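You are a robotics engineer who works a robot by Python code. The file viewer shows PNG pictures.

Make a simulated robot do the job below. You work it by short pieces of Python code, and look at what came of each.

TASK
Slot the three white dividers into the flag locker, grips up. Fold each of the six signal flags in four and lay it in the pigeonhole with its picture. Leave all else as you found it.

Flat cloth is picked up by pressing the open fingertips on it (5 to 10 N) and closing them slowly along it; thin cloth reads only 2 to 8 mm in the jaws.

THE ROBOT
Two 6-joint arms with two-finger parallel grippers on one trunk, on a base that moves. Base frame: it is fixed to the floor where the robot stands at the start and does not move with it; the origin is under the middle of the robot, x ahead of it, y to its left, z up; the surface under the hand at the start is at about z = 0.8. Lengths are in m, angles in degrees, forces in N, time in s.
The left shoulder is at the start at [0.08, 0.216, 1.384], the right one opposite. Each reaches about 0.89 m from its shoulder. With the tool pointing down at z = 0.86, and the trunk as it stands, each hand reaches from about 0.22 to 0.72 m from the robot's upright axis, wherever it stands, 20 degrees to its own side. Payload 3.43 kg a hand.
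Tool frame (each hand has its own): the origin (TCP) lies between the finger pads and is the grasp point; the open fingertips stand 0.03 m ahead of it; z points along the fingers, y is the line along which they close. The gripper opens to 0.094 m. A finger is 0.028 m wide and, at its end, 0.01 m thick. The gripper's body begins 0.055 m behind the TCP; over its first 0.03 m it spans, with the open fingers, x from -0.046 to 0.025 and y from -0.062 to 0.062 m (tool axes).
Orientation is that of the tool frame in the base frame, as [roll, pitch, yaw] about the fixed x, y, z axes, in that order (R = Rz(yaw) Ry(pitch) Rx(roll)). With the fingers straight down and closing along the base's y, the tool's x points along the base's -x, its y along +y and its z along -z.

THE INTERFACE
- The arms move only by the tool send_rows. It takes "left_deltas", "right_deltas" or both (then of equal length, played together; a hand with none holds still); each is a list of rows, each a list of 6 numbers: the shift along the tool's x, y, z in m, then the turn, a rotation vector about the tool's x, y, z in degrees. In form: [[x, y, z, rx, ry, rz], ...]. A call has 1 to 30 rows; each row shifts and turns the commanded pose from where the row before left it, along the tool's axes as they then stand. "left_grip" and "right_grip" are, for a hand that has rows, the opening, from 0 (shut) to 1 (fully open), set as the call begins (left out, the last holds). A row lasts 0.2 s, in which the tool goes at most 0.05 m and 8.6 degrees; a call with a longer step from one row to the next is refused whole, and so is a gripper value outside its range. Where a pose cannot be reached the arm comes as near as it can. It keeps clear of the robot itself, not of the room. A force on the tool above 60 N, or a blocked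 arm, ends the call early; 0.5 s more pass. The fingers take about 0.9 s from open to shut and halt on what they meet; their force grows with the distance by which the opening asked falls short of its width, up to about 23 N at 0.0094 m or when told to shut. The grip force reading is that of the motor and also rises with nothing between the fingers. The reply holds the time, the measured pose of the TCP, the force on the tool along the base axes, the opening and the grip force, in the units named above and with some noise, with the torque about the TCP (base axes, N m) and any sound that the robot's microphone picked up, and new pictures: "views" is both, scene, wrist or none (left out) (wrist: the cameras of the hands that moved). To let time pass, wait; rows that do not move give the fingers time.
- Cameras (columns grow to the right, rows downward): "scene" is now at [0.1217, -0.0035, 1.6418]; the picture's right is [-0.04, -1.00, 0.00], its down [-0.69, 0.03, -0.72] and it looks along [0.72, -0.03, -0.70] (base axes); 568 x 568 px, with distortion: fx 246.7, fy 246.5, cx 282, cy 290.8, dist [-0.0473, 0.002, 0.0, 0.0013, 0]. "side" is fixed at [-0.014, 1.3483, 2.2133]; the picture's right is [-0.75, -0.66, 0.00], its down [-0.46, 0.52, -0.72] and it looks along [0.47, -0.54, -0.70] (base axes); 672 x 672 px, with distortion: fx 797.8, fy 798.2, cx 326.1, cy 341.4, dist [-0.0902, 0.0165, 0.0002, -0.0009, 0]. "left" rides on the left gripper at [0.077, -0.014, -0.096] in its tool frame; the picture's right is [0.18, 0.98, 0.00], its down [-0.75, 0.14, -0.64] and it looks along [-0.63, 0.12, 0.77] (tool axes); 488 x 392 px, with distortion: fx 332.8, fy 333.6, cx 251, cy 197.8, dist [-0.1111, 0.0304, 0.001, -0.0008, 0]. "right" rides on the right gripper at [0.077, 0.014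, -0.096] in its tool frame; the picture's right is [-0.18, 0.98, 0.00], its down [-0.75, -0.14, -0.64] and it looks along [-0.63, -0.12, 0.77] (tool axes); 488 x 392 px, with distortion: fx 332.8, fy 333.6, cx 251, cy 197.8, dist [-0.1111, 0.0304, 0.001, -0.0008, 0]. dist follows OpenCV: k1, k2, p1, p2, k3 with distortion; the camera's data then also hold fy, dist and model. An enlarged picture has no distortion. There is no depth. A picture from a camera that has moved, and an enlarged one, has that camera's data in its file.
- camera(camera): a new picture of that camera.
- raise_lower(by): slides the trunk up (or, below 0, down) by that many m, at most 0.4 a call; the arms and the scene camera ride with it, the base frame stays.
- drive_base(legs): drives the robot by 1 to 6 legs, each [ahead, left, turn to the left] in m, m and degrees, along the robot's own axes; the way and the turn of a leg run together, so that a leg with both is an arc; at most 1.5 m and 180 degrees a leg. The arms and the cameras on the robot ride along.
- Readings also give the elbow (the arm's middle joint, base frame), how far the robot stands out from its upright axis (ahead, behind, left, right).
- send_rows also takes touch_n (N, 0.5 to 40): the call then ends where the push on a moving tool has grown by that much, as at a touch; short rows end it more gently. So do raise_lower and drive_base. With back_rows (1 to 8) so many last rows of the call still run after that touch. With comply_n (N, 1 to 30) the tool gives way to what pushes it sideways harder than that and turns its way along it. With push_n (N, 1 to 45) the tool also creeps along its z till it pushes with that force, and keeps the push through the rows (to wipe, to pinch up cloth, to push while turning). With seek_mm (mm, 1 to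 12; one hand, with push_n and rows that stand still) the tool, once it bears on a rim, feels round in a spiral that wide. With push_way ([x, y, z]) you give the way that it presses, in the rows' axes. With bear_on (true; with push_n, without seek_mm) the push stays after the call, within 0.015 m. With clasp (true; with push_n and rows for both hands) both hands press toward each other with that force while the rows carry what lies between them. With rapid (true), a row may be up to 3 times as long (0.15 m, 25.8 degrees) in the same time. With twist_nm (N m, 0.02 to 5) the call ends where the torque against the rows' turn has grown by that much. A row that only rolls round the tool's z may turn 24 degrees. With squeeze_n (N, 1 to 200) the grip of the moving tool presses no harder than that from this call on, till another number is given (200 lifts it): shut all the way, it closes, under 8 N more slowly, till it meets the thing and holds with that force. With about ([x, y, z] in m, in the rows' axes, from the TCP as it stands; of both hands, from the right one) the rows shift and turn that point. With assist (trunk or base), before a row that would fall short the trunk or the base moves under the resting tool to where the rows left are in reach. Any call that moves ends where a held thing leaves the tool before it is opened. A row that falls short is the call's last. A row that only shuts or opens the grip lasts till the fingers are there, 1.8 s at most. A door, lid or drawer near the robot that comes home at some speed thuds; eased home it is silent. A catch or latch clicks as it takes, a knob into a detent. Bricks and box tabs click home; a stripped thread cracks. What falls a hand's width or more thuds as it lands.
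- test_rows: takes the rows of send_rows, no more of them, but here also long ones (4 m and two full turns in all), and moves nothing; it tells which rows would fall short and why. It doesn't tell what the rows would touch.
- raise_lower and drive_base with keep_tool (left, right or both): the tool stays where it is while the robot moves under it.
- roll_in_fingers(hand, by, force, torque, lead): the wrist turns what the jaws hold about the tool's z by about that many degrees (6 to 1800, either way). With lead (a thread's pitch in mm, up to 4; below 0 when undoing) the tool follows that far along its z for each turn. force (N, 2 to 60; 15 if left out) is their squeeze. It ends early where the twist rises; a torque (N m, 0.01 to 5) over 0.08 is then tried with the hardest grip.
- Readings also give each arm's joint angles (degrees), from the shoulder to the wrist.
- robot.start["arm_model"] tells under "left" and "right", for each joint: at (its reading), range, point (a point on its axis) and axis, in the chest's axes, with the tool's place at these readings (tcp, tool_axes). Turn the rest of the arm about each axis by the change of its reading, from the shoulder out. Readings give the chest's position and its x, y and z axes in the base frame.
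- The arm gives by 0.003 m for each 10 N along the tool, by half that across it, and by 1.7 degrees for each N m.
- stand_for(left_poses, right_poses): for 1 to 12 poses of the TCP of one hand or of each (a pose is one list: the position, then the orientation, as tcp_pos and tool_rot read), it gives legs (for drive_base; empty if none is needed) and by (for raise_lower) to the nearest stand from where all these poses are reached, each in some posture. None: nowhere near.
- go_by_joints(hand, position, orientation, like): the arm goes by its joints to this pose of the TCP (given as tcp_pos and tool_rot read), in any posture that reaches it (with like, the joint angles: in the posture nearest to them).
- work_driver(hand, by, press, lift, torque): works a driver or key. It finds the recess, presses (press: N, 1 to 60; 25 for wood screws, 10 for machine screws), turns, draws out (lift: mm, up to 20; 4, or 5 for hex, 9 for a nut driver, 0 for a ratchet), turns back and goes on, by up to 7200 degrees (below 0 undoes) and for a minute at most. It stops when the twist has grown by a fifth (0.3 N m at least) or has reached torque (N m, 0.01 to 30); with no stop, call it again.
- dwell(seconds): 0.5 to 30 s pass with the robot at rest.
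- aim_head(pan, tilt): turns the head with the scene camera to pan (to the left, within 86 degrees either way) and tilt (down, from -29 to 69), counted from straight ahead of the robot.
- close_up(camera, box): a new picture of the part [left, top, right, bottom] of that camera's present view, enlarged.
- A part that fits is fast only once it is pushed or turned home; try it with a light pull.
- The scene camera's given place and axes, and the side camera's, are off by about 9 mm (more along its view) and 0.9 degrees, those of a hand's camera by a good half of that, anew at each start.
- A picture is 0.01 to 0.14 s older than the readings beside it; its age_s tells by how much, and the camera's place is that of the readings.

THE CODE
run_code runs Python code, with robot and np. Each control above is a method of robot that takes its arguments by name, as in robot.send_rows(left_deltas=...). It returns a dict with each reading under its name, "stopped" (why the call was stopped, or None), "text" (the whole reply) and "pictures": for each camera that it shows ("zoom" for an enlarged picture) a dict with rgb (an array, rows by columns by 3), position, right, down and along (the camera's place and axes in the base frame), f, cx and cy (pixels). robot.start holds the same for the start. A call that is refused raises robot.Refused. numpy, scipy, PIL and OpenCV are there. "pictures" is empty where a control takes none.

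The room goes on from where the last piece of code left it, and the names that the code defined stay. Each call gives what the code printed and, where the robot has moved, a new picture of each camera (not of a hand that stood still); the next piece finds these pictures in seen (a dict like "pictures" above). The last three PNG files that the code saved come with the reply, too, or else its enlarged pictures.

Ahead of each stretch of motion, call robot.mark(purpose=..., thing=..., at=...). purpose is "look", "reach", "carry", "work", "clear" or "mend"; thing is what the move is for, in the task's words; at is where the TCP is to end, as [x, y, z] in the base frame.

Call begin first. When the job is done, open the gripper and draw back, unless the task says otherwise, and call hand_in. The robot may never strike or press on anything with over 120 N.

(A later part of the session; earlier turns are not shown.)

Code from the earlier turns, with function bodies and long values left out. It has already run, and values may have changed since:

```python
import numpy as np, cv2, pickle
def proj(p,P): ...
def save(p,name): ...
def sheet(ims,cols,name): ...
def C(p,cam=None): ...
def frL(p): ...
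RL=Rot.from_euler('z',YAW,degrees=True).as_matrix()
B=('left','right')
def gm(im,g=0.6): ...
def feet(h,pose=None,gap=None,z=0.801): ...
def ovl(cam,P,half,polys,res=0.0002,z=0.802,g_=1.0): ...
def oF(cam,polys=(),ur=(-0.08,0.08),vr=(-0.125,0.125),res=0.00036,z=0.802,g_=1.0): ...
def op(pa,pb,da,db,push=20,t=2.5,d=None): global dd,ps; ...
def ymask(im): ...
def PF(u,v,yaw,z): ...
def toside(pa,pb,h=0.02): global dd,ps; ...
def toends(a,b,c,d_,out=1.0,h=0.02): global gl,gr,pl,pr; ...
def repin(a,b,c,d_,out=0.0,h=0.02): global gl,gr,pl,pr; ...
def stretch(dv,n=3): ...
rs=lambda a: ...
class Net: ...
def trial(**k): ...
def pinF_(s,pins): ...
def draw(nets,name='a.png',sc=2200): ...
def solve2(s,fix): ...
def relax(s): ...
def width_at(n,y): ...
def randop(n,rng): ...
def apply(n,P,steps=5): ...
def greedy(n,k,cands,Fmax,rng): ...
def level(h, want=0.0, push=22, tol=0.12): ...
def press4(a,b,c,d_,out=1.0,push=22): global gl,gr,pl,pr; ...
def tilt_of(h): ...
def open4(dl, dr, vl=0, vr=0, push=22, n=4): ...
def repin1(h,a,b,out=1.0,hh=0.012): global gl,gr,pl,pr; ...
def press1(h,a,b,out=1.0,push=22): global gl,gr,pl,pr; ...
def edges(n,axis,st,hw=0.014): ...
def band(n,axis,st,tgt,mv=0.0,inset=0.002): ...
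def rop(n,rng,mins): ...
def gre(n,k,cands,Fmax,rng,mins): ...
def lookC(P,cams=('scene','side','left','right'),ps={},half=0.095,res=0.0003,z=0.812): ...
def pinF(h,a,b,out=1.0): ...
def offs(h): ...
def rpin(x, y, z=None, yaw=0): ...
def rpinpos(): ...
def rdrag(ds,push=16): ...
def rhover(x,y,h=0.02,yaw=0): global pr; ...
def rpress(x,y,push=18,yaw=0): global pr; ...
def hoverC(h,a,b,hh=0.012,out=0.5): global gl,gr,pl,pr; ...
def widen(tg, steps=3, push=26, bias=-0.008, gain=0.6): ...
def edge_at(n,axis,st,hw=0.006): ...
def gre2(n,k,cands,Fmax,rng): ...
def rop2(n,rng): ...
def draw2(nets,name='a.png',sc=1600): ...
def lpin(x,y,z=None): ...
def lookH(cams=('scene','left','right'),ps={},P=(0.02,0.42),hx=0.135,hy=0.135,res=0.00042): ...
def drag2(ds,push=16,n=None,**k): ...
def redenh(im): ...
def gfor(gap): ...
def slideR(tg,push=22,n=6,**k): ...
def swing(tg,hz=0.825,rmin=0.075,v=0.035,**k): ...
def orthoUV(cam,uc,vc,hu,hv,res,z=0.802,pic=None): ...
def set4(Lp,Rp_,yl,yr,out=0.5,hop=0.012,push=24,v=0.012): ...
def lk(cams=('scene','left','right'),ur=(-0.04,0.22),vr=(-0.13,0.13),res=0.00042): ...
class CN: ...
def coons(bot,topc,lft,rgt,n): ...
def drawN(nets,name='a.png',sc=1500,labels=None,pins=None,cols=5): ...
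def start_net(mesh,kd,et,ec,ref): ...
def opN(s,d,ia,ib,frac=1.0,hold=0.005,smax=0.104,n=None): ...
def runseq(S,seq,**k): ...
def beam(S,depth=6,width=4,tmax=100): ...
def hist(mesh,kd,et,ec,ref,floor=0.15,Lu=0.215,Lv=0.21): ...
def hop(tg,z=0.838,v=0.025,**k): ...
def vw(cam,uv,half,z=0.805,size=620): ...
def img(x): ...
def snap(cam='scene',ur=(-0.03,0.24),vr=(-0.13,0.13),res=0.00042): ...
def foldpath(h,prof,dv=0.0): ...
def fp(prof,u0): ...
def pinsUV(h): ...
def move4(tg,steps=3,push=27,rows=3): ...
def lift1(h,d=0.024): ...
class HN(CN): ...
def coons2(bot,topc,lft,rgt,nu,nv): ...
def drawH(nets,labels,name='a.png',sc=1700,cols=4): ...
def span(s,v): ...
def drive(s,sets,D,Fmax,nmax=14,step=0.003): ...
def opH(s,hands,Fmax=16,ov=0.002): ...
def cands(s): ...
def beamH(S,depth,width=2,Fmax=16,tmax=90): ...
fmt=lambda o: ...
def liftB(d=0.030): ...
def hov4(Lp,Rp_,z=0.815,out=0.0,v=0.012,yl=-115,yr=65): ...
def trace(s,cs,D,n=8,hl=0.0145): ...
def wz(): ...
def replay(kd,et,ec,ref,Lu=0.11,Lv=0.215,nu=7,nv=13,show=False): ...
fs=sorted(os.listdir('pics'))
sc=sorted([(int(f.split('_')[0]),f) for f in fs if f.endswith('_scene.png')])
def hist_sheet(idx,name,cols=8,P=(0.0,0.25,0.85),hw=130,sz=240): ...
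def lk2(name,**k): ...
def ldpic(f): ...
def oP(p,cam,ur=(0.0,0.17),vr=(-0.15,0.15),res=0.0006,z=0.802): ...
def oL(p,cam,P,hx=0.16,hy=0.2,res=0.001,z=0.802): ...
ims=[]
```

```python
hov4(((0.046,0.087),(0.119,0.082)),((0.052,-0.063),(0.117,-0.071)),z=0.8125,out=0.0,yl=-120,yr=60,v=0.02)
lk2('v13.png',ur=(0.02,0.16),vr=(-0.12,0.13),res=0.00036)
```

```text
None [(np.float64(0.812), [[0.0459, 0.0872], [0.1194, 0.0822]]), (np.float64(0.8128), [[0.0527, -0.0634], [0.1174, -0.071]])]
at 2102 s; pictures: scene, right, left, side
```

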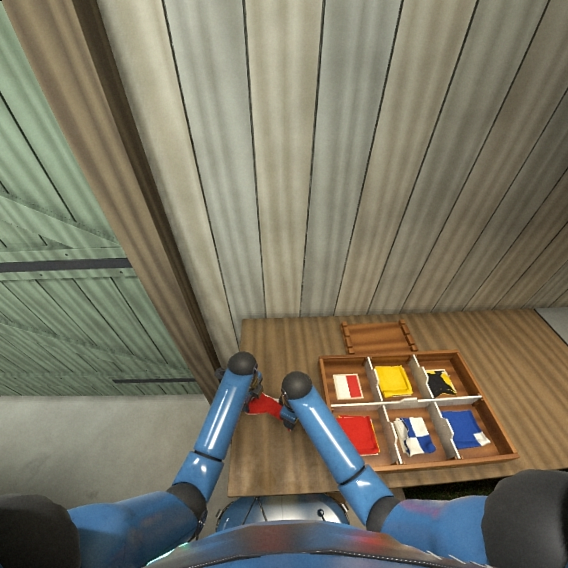

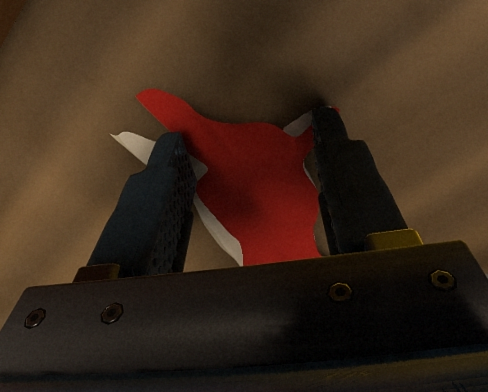

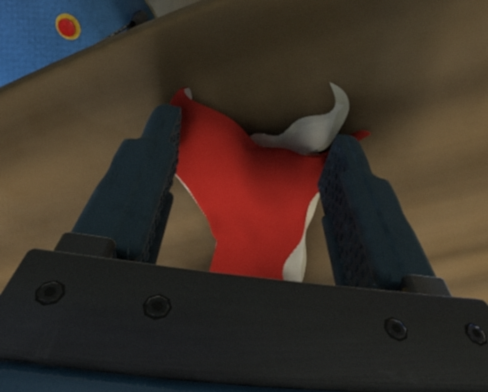

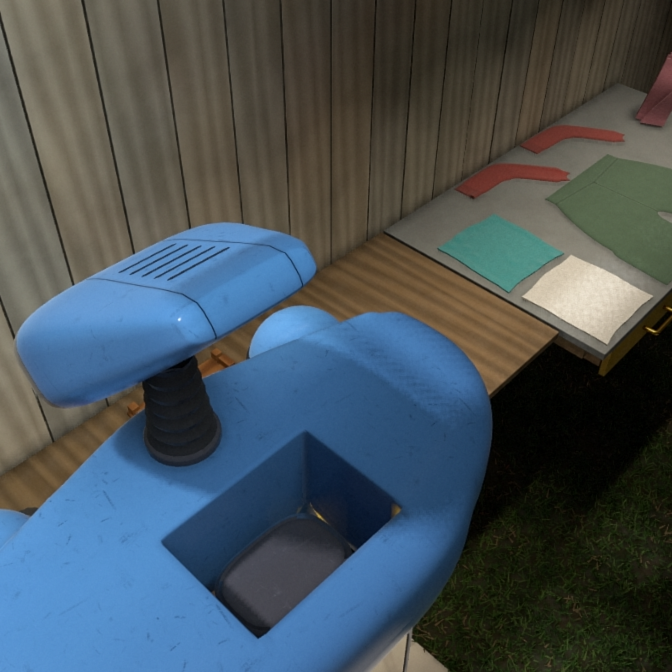

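View /workdir/runs/start0/v13.png

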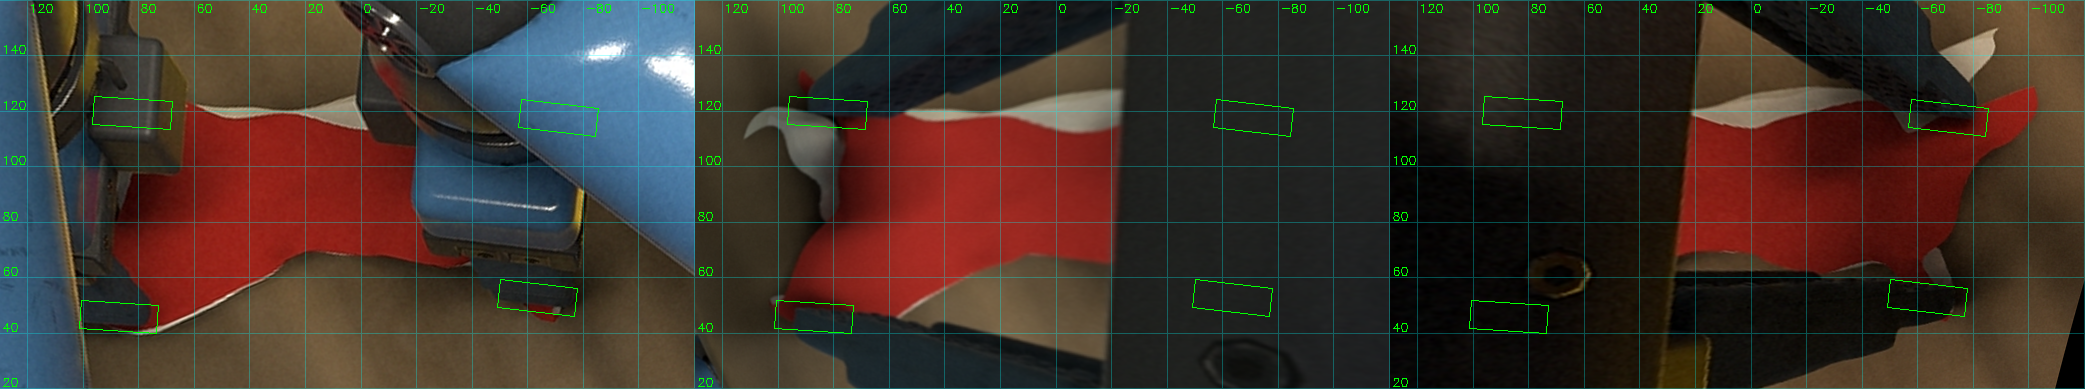

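```python
set4(((0.047,0.087),(0.1195,0.0795)),((0.0545,-0.063),(0.1165,-0.071)),-120,60,out=0.8,hop=0.005,push=38)
widen({'right':(0.012,0.005,-0.022),'left':(0.005,0.005,0.010)},steps=5,push=39,bias=0.0)
for h in B: print(np.round(pinsUV(h),4).tolist())
cnt=[20]
def lk3(**k):
    cnt[0]+=1; n='w%d.png'%cnt[0]
    ims=[oF(c,polys=sum([feet(h) for h in B],[]),ur=k.get('ur',(0.015,0.16)),vr=k.get('vr',(-0.14,0.14)),res=k.get('res',0.00042)) for c in k.get('cams',('scene','left','right'))]
    sheet(ims,len(ims),n)
lk3()
```

```text
left gap 0.0629 yaw -120.9
right gap 0.0525 yaw 57.6
None [('left', [-0.4, 1.4, -1.3]), ('right', [0.8, 0.1, 0.1])]
left F [-1.9  6.6 39.2] load share to the far/left finger -0.02 tilt -0.00 tip [0.0484 0.4997 0.8011] gap 0.0624
right F [ 2.1 -7.7 38.9] load share to the far/left finger -0.71 tilt 0.00 tip [-0.0135  0.3633  0.801 ] gap 0.052
right F [ 6.3  2.5 38. ] off -0.019 tilt 0.00 [-0.0142  0.3634  0.801 ] 0.054
left F [-3.  -0.7 38.9] off -0.003 tilt 0.10 [0.0492 0.4993 0.801 ] 0.0642
right F [ 6.  10.4 37.4] off 0.007 tilt -0.10 [-0.0154  0.3615  0.801 ] 0.0584
left F [-4.3 -6.4 40.5] off -0.003 tilt 0.10 [0.0498 0.5001 0.801 ] 0.0658
right F [ 6.9 11.5 37.2] off 0.006 tilt -0.10 [-0.0171  0.3574  0.801 ] 0.0616
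left F [-5.5 -6.8 39.3] off 0.003 tilt 0.10 [0.0507 0.5013 0.801 ] 0.0684
right F [ 9.8 10.6 37.1] off -0.007 tilt -0.10 [-0.0191  0.3541  0.801 ] 0.0644
left F [-7.9 -9.7 39.7] off 0.002 tilt 0.00 [0.0513 0.5022 0.801 ] 0.0696
right F [ 6.5 11.  40. ] off -0.003 tilt -0.10 [-0.0215  0.3508  0.801 ] 0.0688
left F [ -3.1 -11.2  38.1] off -0.013 tilt 0.10 [0.0518 0.5035 0.801 ] 0.071
[[0.0445, 0.0915], [0.1251, 0.0835]]
[[0.0438, -0.0768], [0.122, -0.0869]]
at 2109 s; pictures: scene, right, left, side
```

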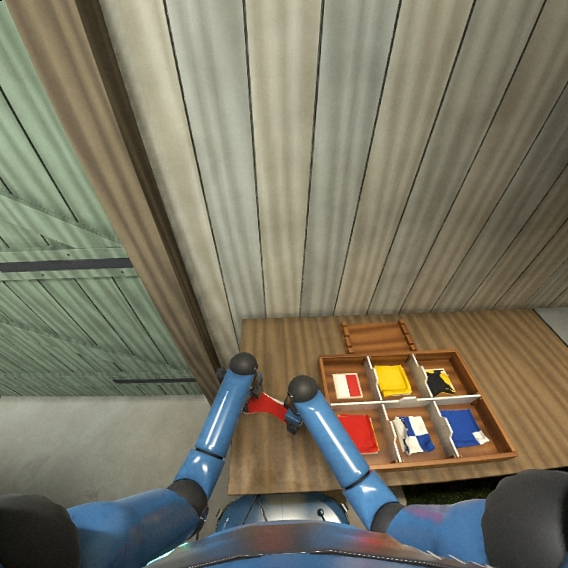

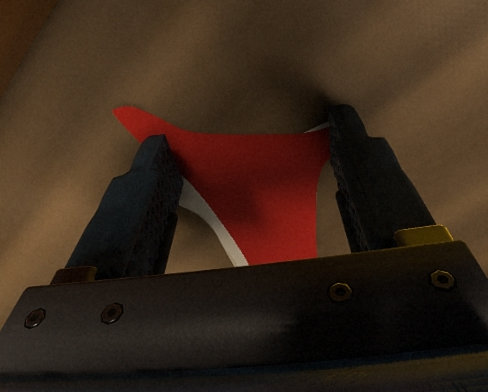

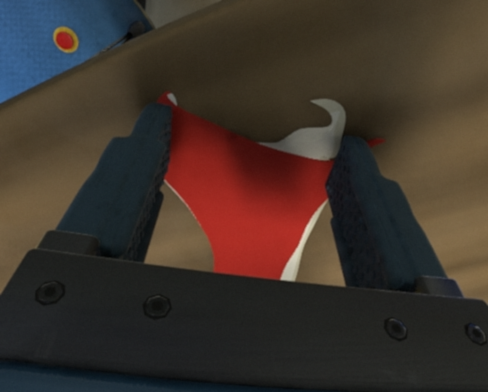

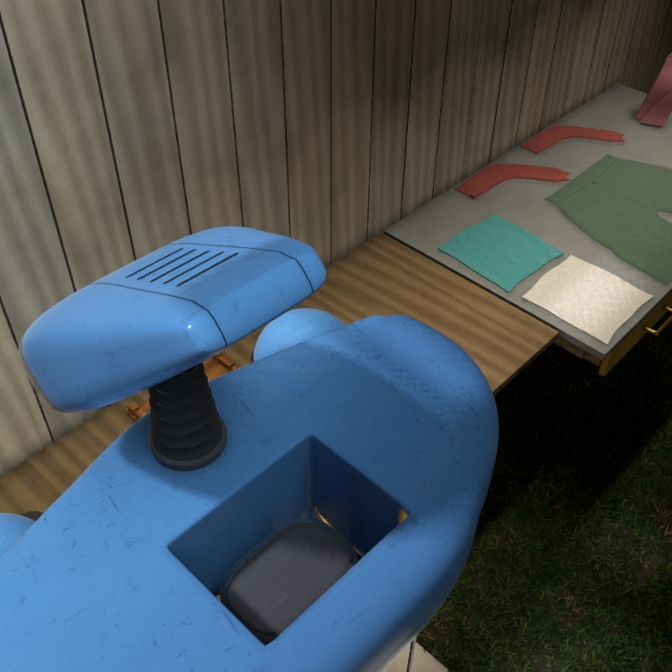

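View /workdir/runs/start0/w21.png

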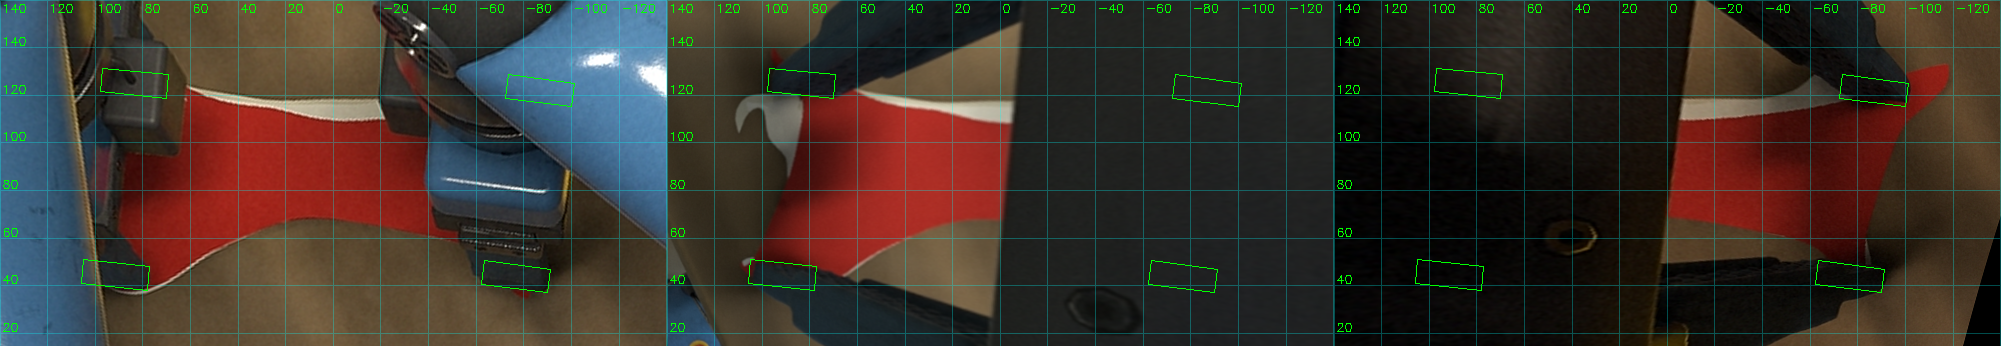

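```python
widen({'right':(0.006,0.004,-0.020),'left':(0.005,0.004,0.010)},steps=5,push=39,bias=0.0)
for h in B: print(np.round(pinsUV(h),4).tolist())
lk3()
import time; time.sleep(1.0)
```

```text
right F [ 9.3 11.8 38.8] off -0.002 tilt -0.10 [-0.023   0.3482  0.801 ] 0.07
left F [ -6.3 -11.2  37.2] off 0.002 tilt 0.00 [0.0526 0.5052 0.801 ] 0.0714
right F [ 7.1 14.2 38.4] off 0.007 tilt -0.10 [-0.025   0.3448  0.801 ] 0.0716
left F [ -4.7 -14.2  36.9] off -0.007 tilt 0.00 [0.0535 0.5067 0.801 ] 0.0726
right F [ 8.5 14.7 37.4] off 0.002 tilt -0.10 [-0.0266  0.3419  0.801 ] 0.0728
left F [ -6.8 -16.3  41.2] off -0.011 tilt -0.00 [0.0546 0.5082 0.801 ] 0.0744
right F [ 8.7 16.9 39.4] off 0.002 tilt 0.00 [-0.0282  0.339   0.801 ] 0.0748
left F [ -5.6 -13.4  38. ] off 0.006 tilt -0.10 [0.055  0.51   0.8009] 0.0764
right F [ 8.8 18.  38.6] off 0.003 tilt -0.00 [-0.0302  0.3356  0.8011] 0.0768
left F [ -6.8 -16.2  37.7] off 0.004 tilt -0.10 [0.0556 0.5115 0.8009] 0.078
[[0.041, 0.1011], [0.1285, 0.0917]]
[[0.0383, -0.0939], [0.1244, -0.1047]]
at 2114 s; pictures: scene, right, left, side
```

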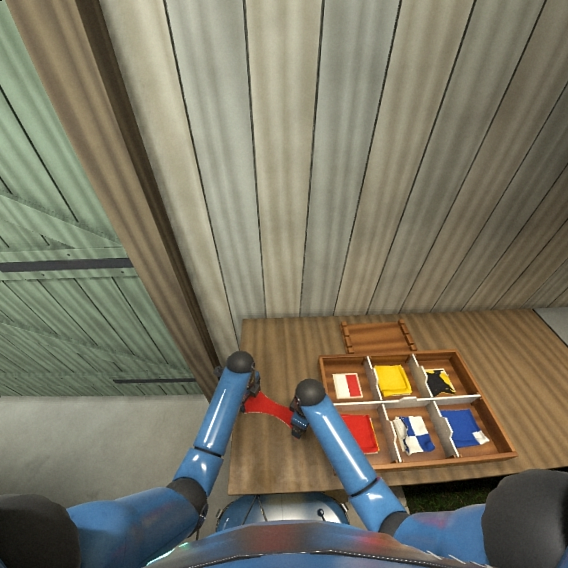

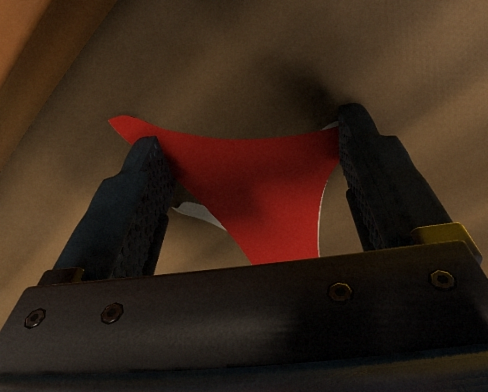

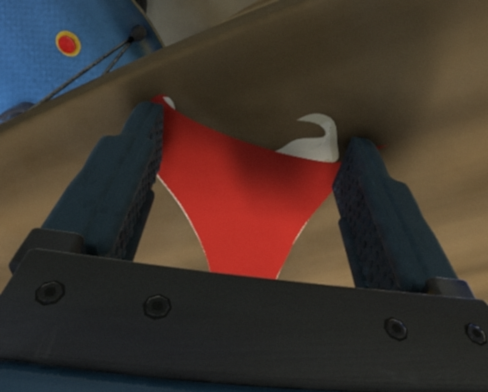

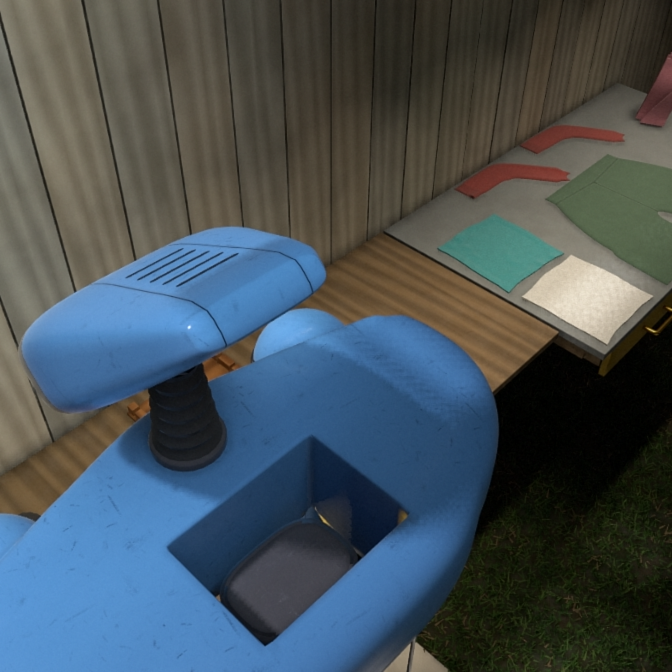

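View /workdir/runs/start0/w22.png

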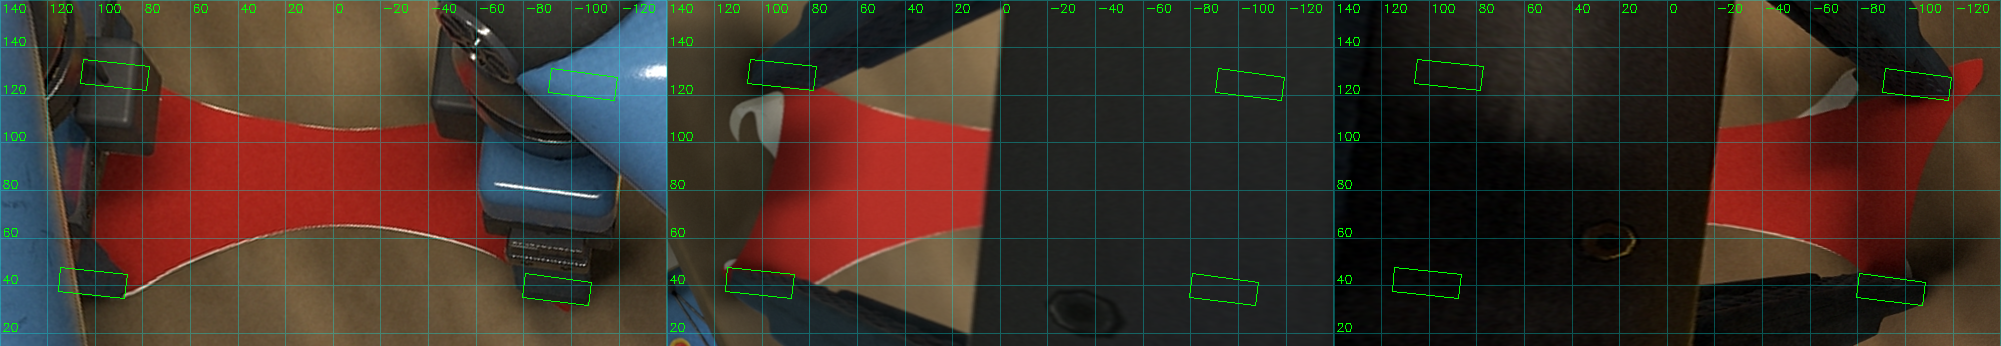

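```python
cells={'H':(0.0845,0.1675),'Q':(0.0845,0),'L':(0.0845,-0.1675),'O':(-0.0845,0.1675),'N':(-0.0845,0),'P':(-0.0845,-0.1675)}
sheet([ovl('scene',P,0.095,[],0.0004,z=0.812,g_=0.85) for P in cells.values()],3,'cells1.png')
```

```text
at 2114 s; pictures: cells1.png
```

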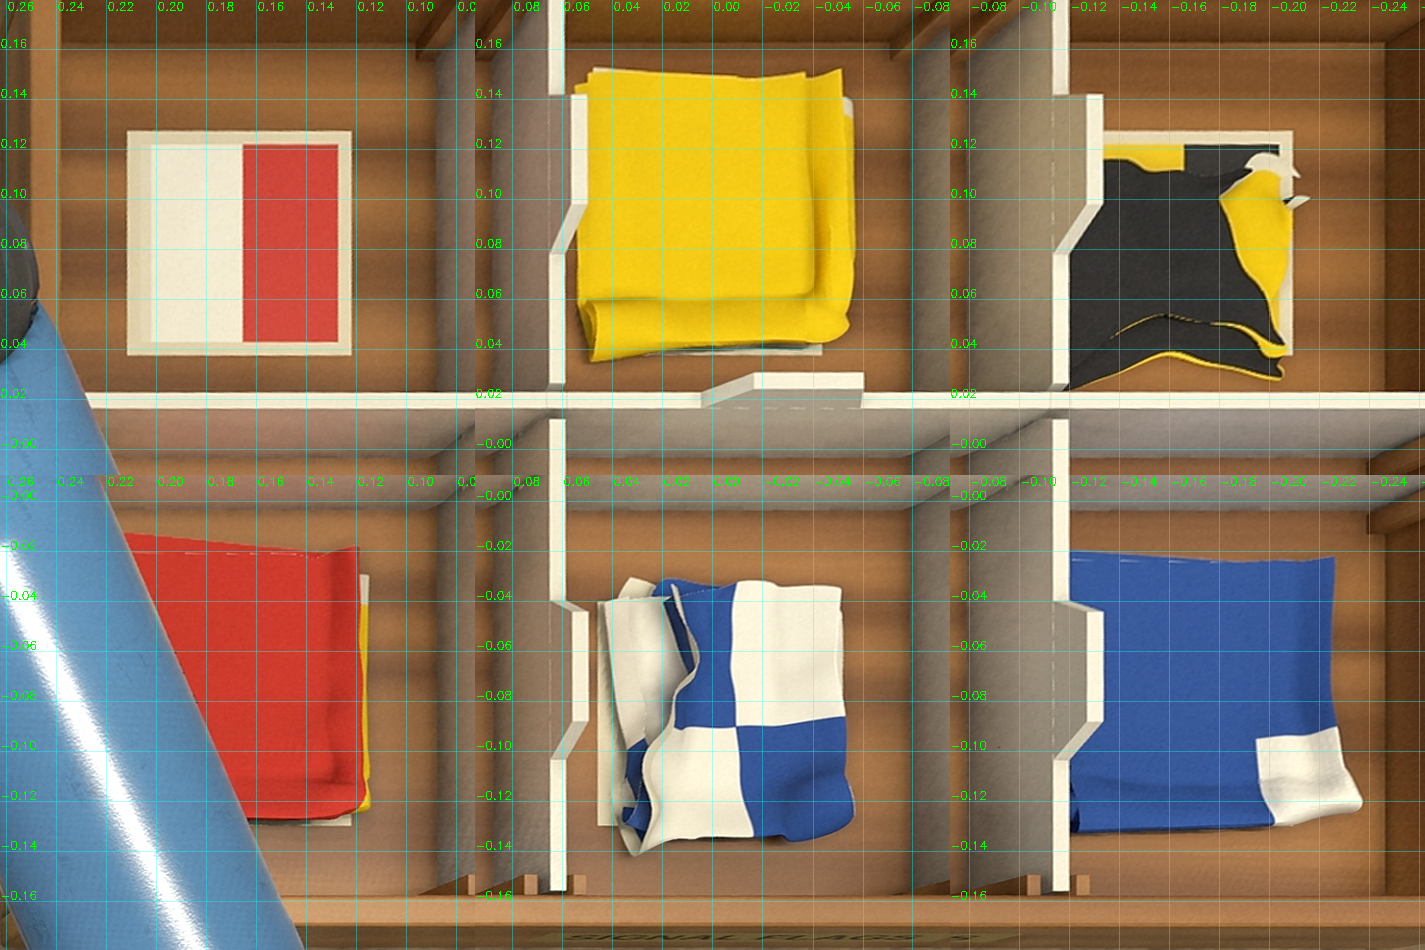

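```python
n0,n1=sc[644][0],sc[712][0]
rs_=[(int(f.split('_')[0]),f) for f in fs if (f.endswith('_right.png') or f.endswith('_left.png')) and n0<=int(f.split('_')[0])<=n1]
rs_.sort(); print(len(rs_))
ims=[]; last=None
for n,f in rs_:
    if not f.endswith('_right.png'): continue
    p=ldpic(f)
    if last is not None and np.linalg.norm(p['position']-last)<0.002: continue
    last=p['position']
    im=gm(oL(p,'right',(0.0845,-0.1675),hx=0.085,hy=0.085,res=0.0006,z=0.812),0.7); im=np.ascontiguousarray(im); cv2.putText(im,str(n),(3,20),0,0.6,(255,255,0),1); ims.append(im)
print(len(ims)); sheet(ims,7,'hs6.png')
```

```text
127
25
at 2114 s; pictures: hs6.png
```

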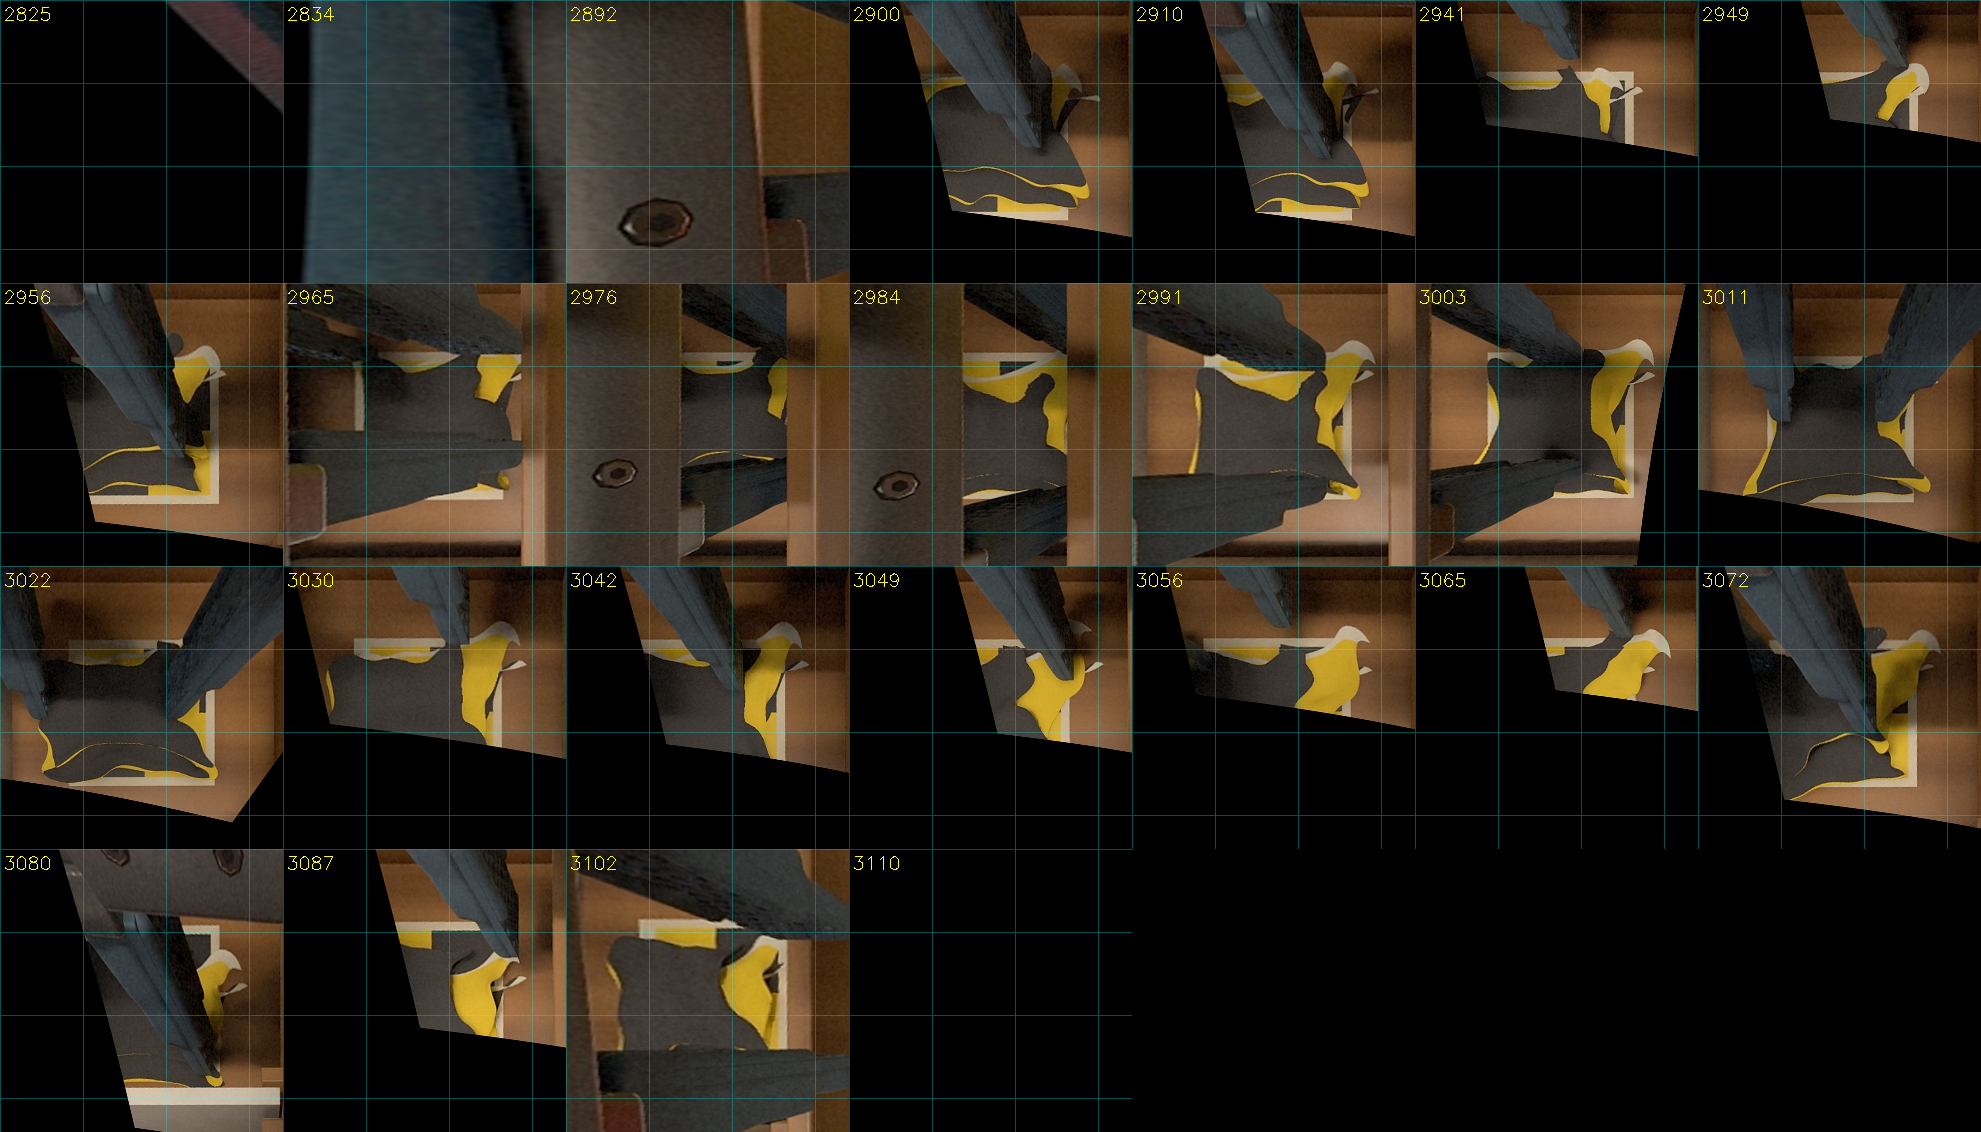

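```python
lift1('right',0.030)
lk3()
```

```text
right lifted [-0.034   0.3281  0.8115] None
at 2117 s; pictures: scene, right, side
```

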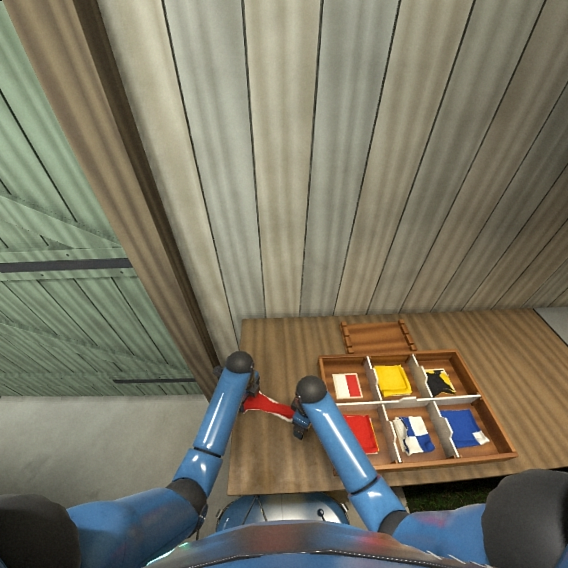

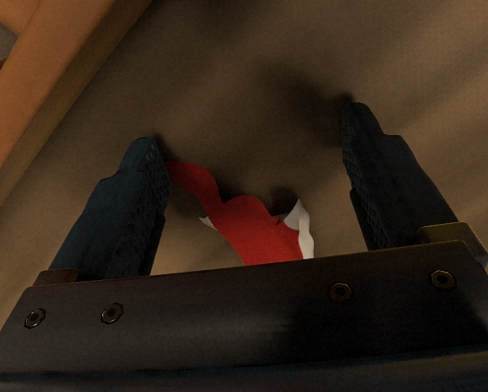

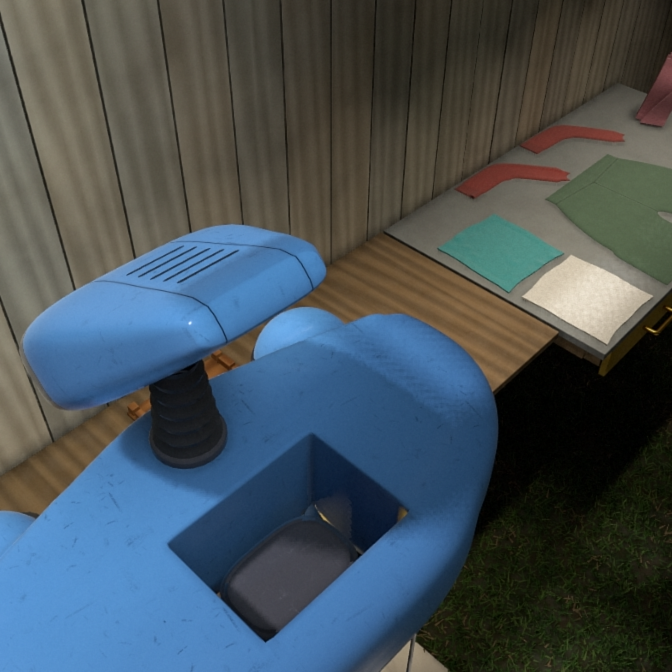

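View /workdir/runs/start0/w23.png

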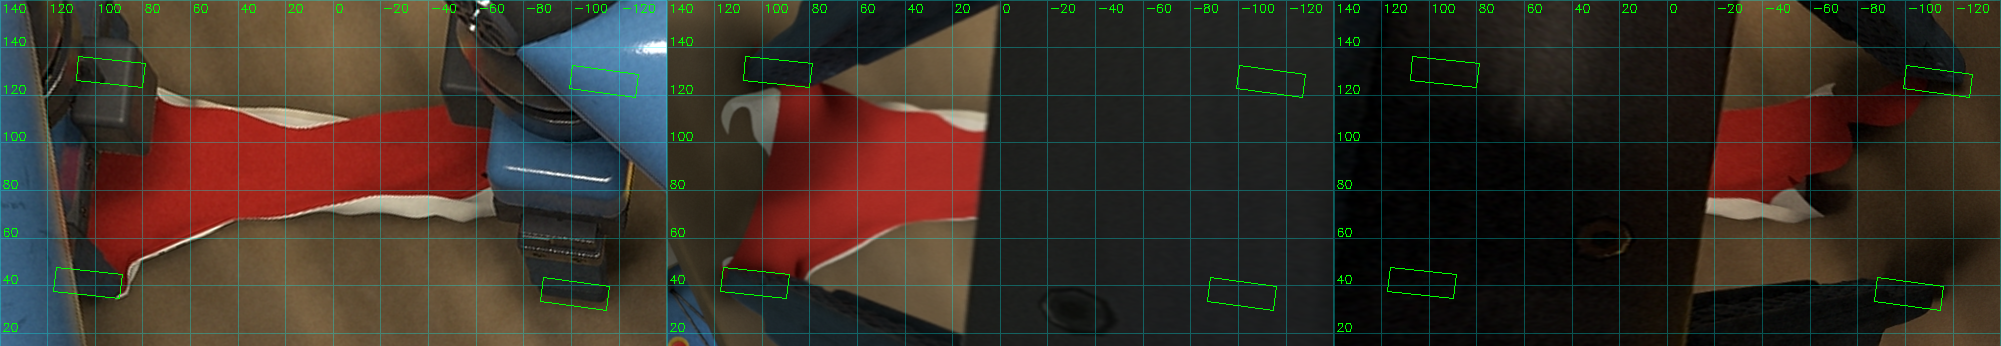

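```python
hov4(None,((0.058,-0.058),(0.134,-0.066)),z=0.8175,out=0.0,yr=60)
lk3(ur=(0.04,0.15),vr=(-0.13,0.03),res=0.00022,cams=('scene','right'))
p=robot.camera(camera='right')['pictures']['right']; save(cv2.resize(gm(p['rgb'][20:280,80:420],0.6),None,fx=3,fy=3,interpolation=cv2.INTER_CUBIC),'r1.png')
```

```text
None [(np.float64(0.8169), [[0.0579, -0.0579], [0.1343, -0.0659]])]
at 2121 s; pictures: scene, right, side, w24.png, r1.png
```

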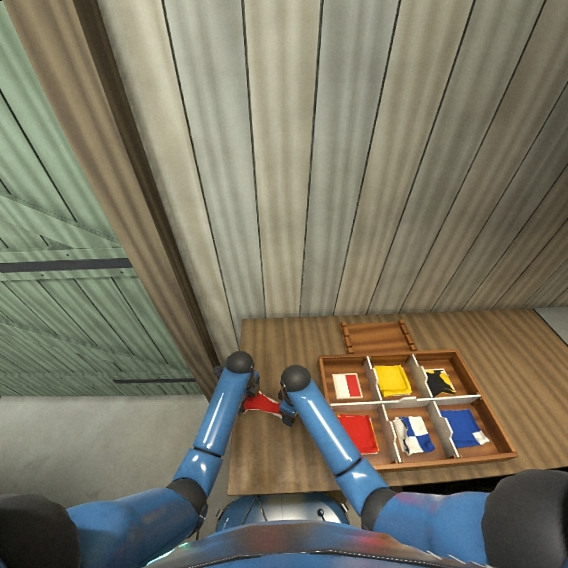

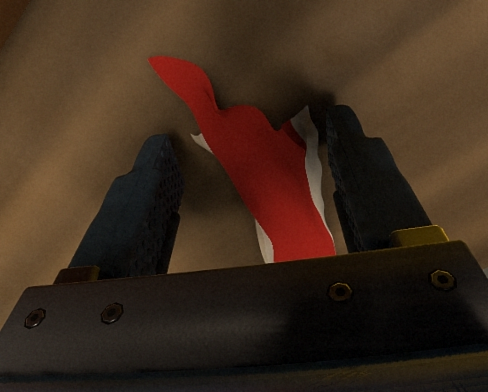

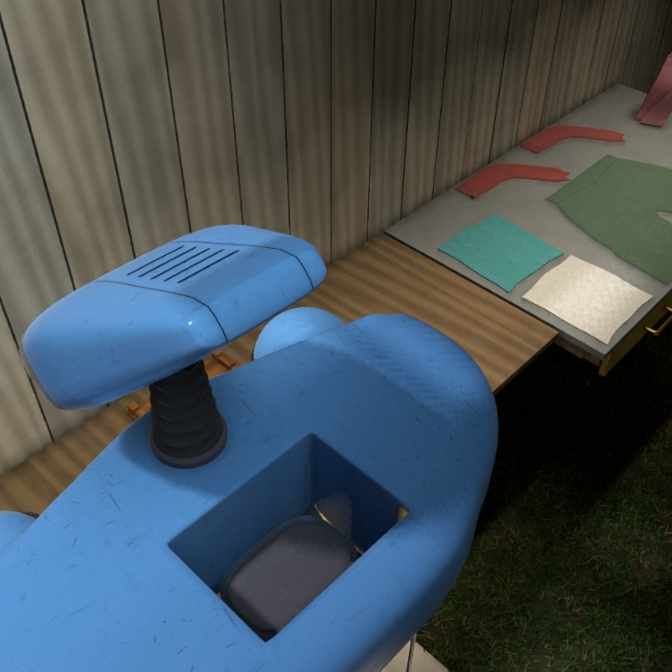

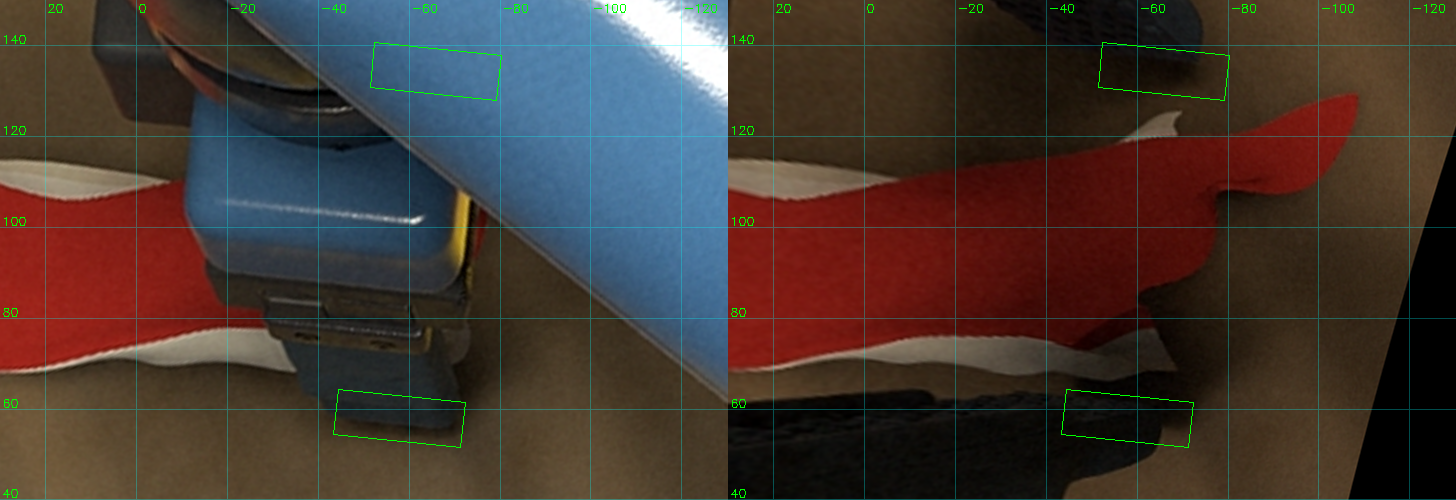

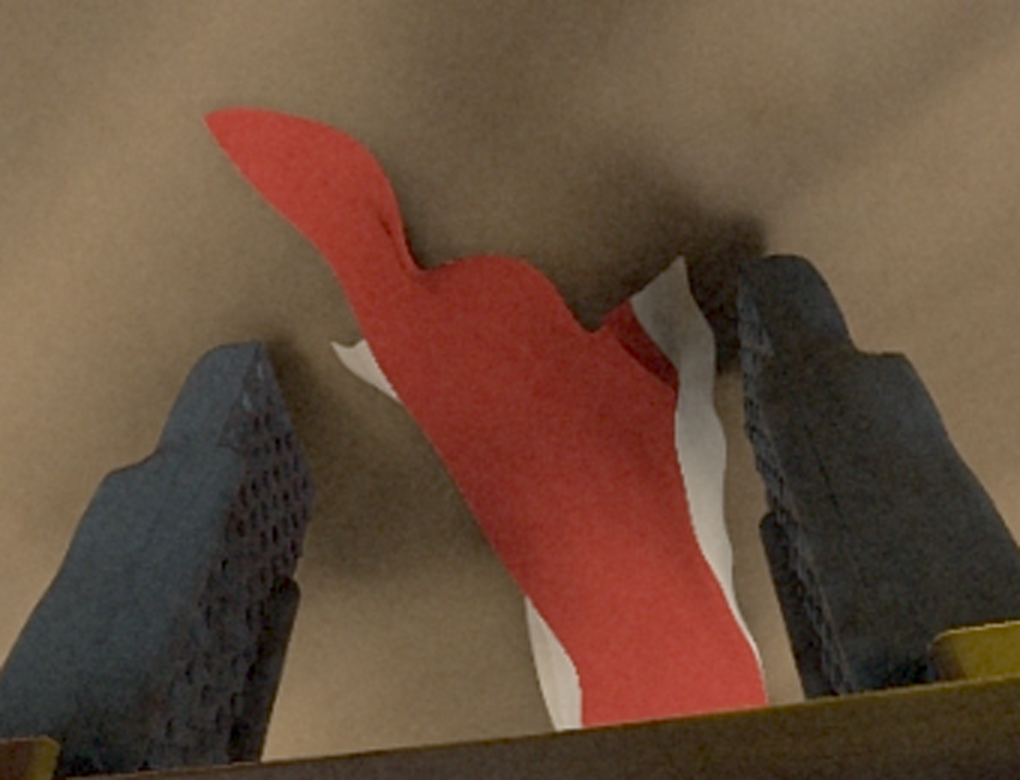

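```python
Rp_=((0.074,-0.057),(0.1255,-0.064))
hov4(None,Rp_,z=0.808,out=0.0,yr=60)
lk3(ur=(0.04,0.15),vr=(-0.13,0.0),res=0.00022,cams=('right',))
set4(None,Rp_,-120,60,out=0.0,hop=0.003,push=30)
move4({'right':((0.072,-0.060),(0.137,-0.072))},steps=3,push=30,rows=2)
lk3(ur=(0.04,0.16),vr=(-0.13,0.0),res=0.00022,cams=('right',))
```

```text
None [(np.float64(0.8078), [[0.074, -0.0577], [0.1254, -0.0648]])]
right gap 0.042 yaw 57.3
None [('right', [0.7, 0.1, 0.7])]
right F [-5.2 -5.5 31.7] load share to the far/left finger -0.23 tilt -0.00 tip [0.0031 0.3638 0.801 ] gap 0.042
right F [-0.3  8.2 28.3] load share to the far/left finger 0.07 tilt 0.00 tip [0.0068 0.3603 0.801 ] gap 0.0552
   pins [[0.0724, -0.0555], [0.1366, -0.067]]
at 2127 s; pictures: scene, right, side, w25.png, w26.png
```

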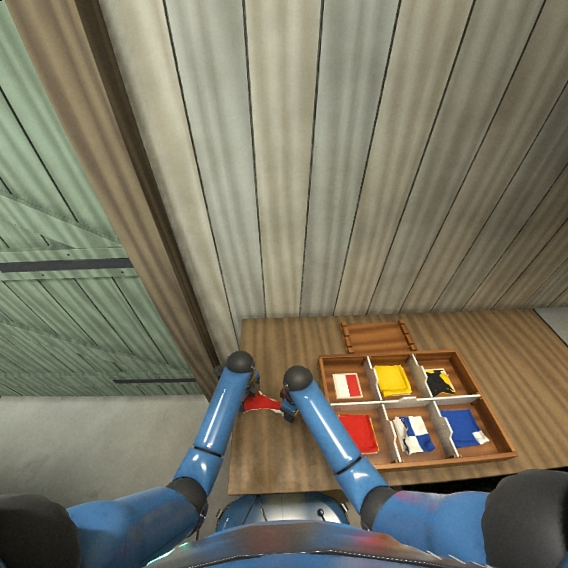

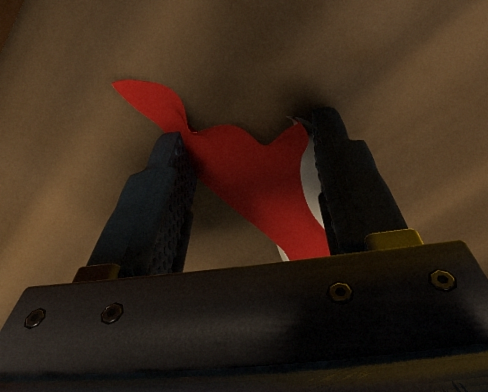

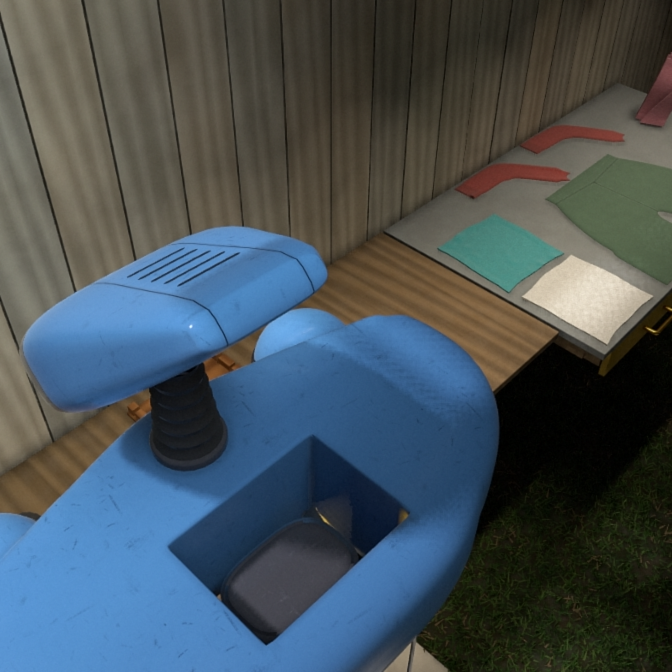

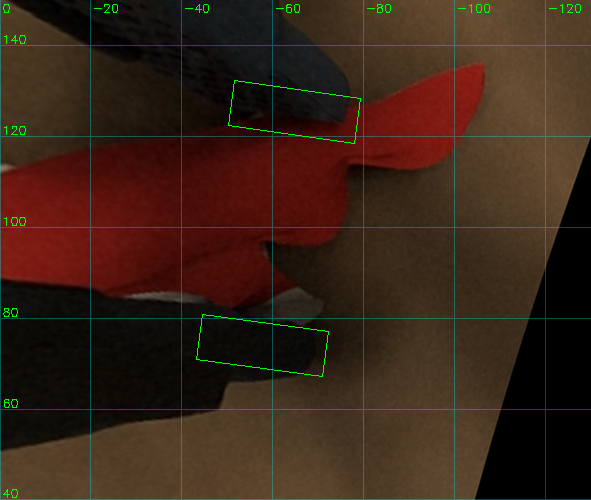

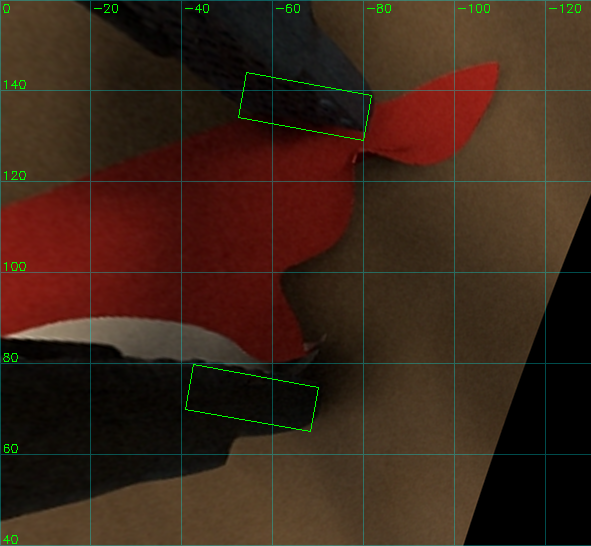

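```python
move4({'right':((0.052,-0.071),(0.134,-0.080))},steps=5,push=38,rows=2)
lk3()
```

```text
right F [11.8  6.1 38.1] load share to the far/left finger -0.51 tilt 0.10 tip [-0.0041  0.3541  0.801 ] gap 0.0716
   pins [[0.0567, -0.067], [0.1378, -0.0759]]
at 2131 s; pictures: scene, right, side
```

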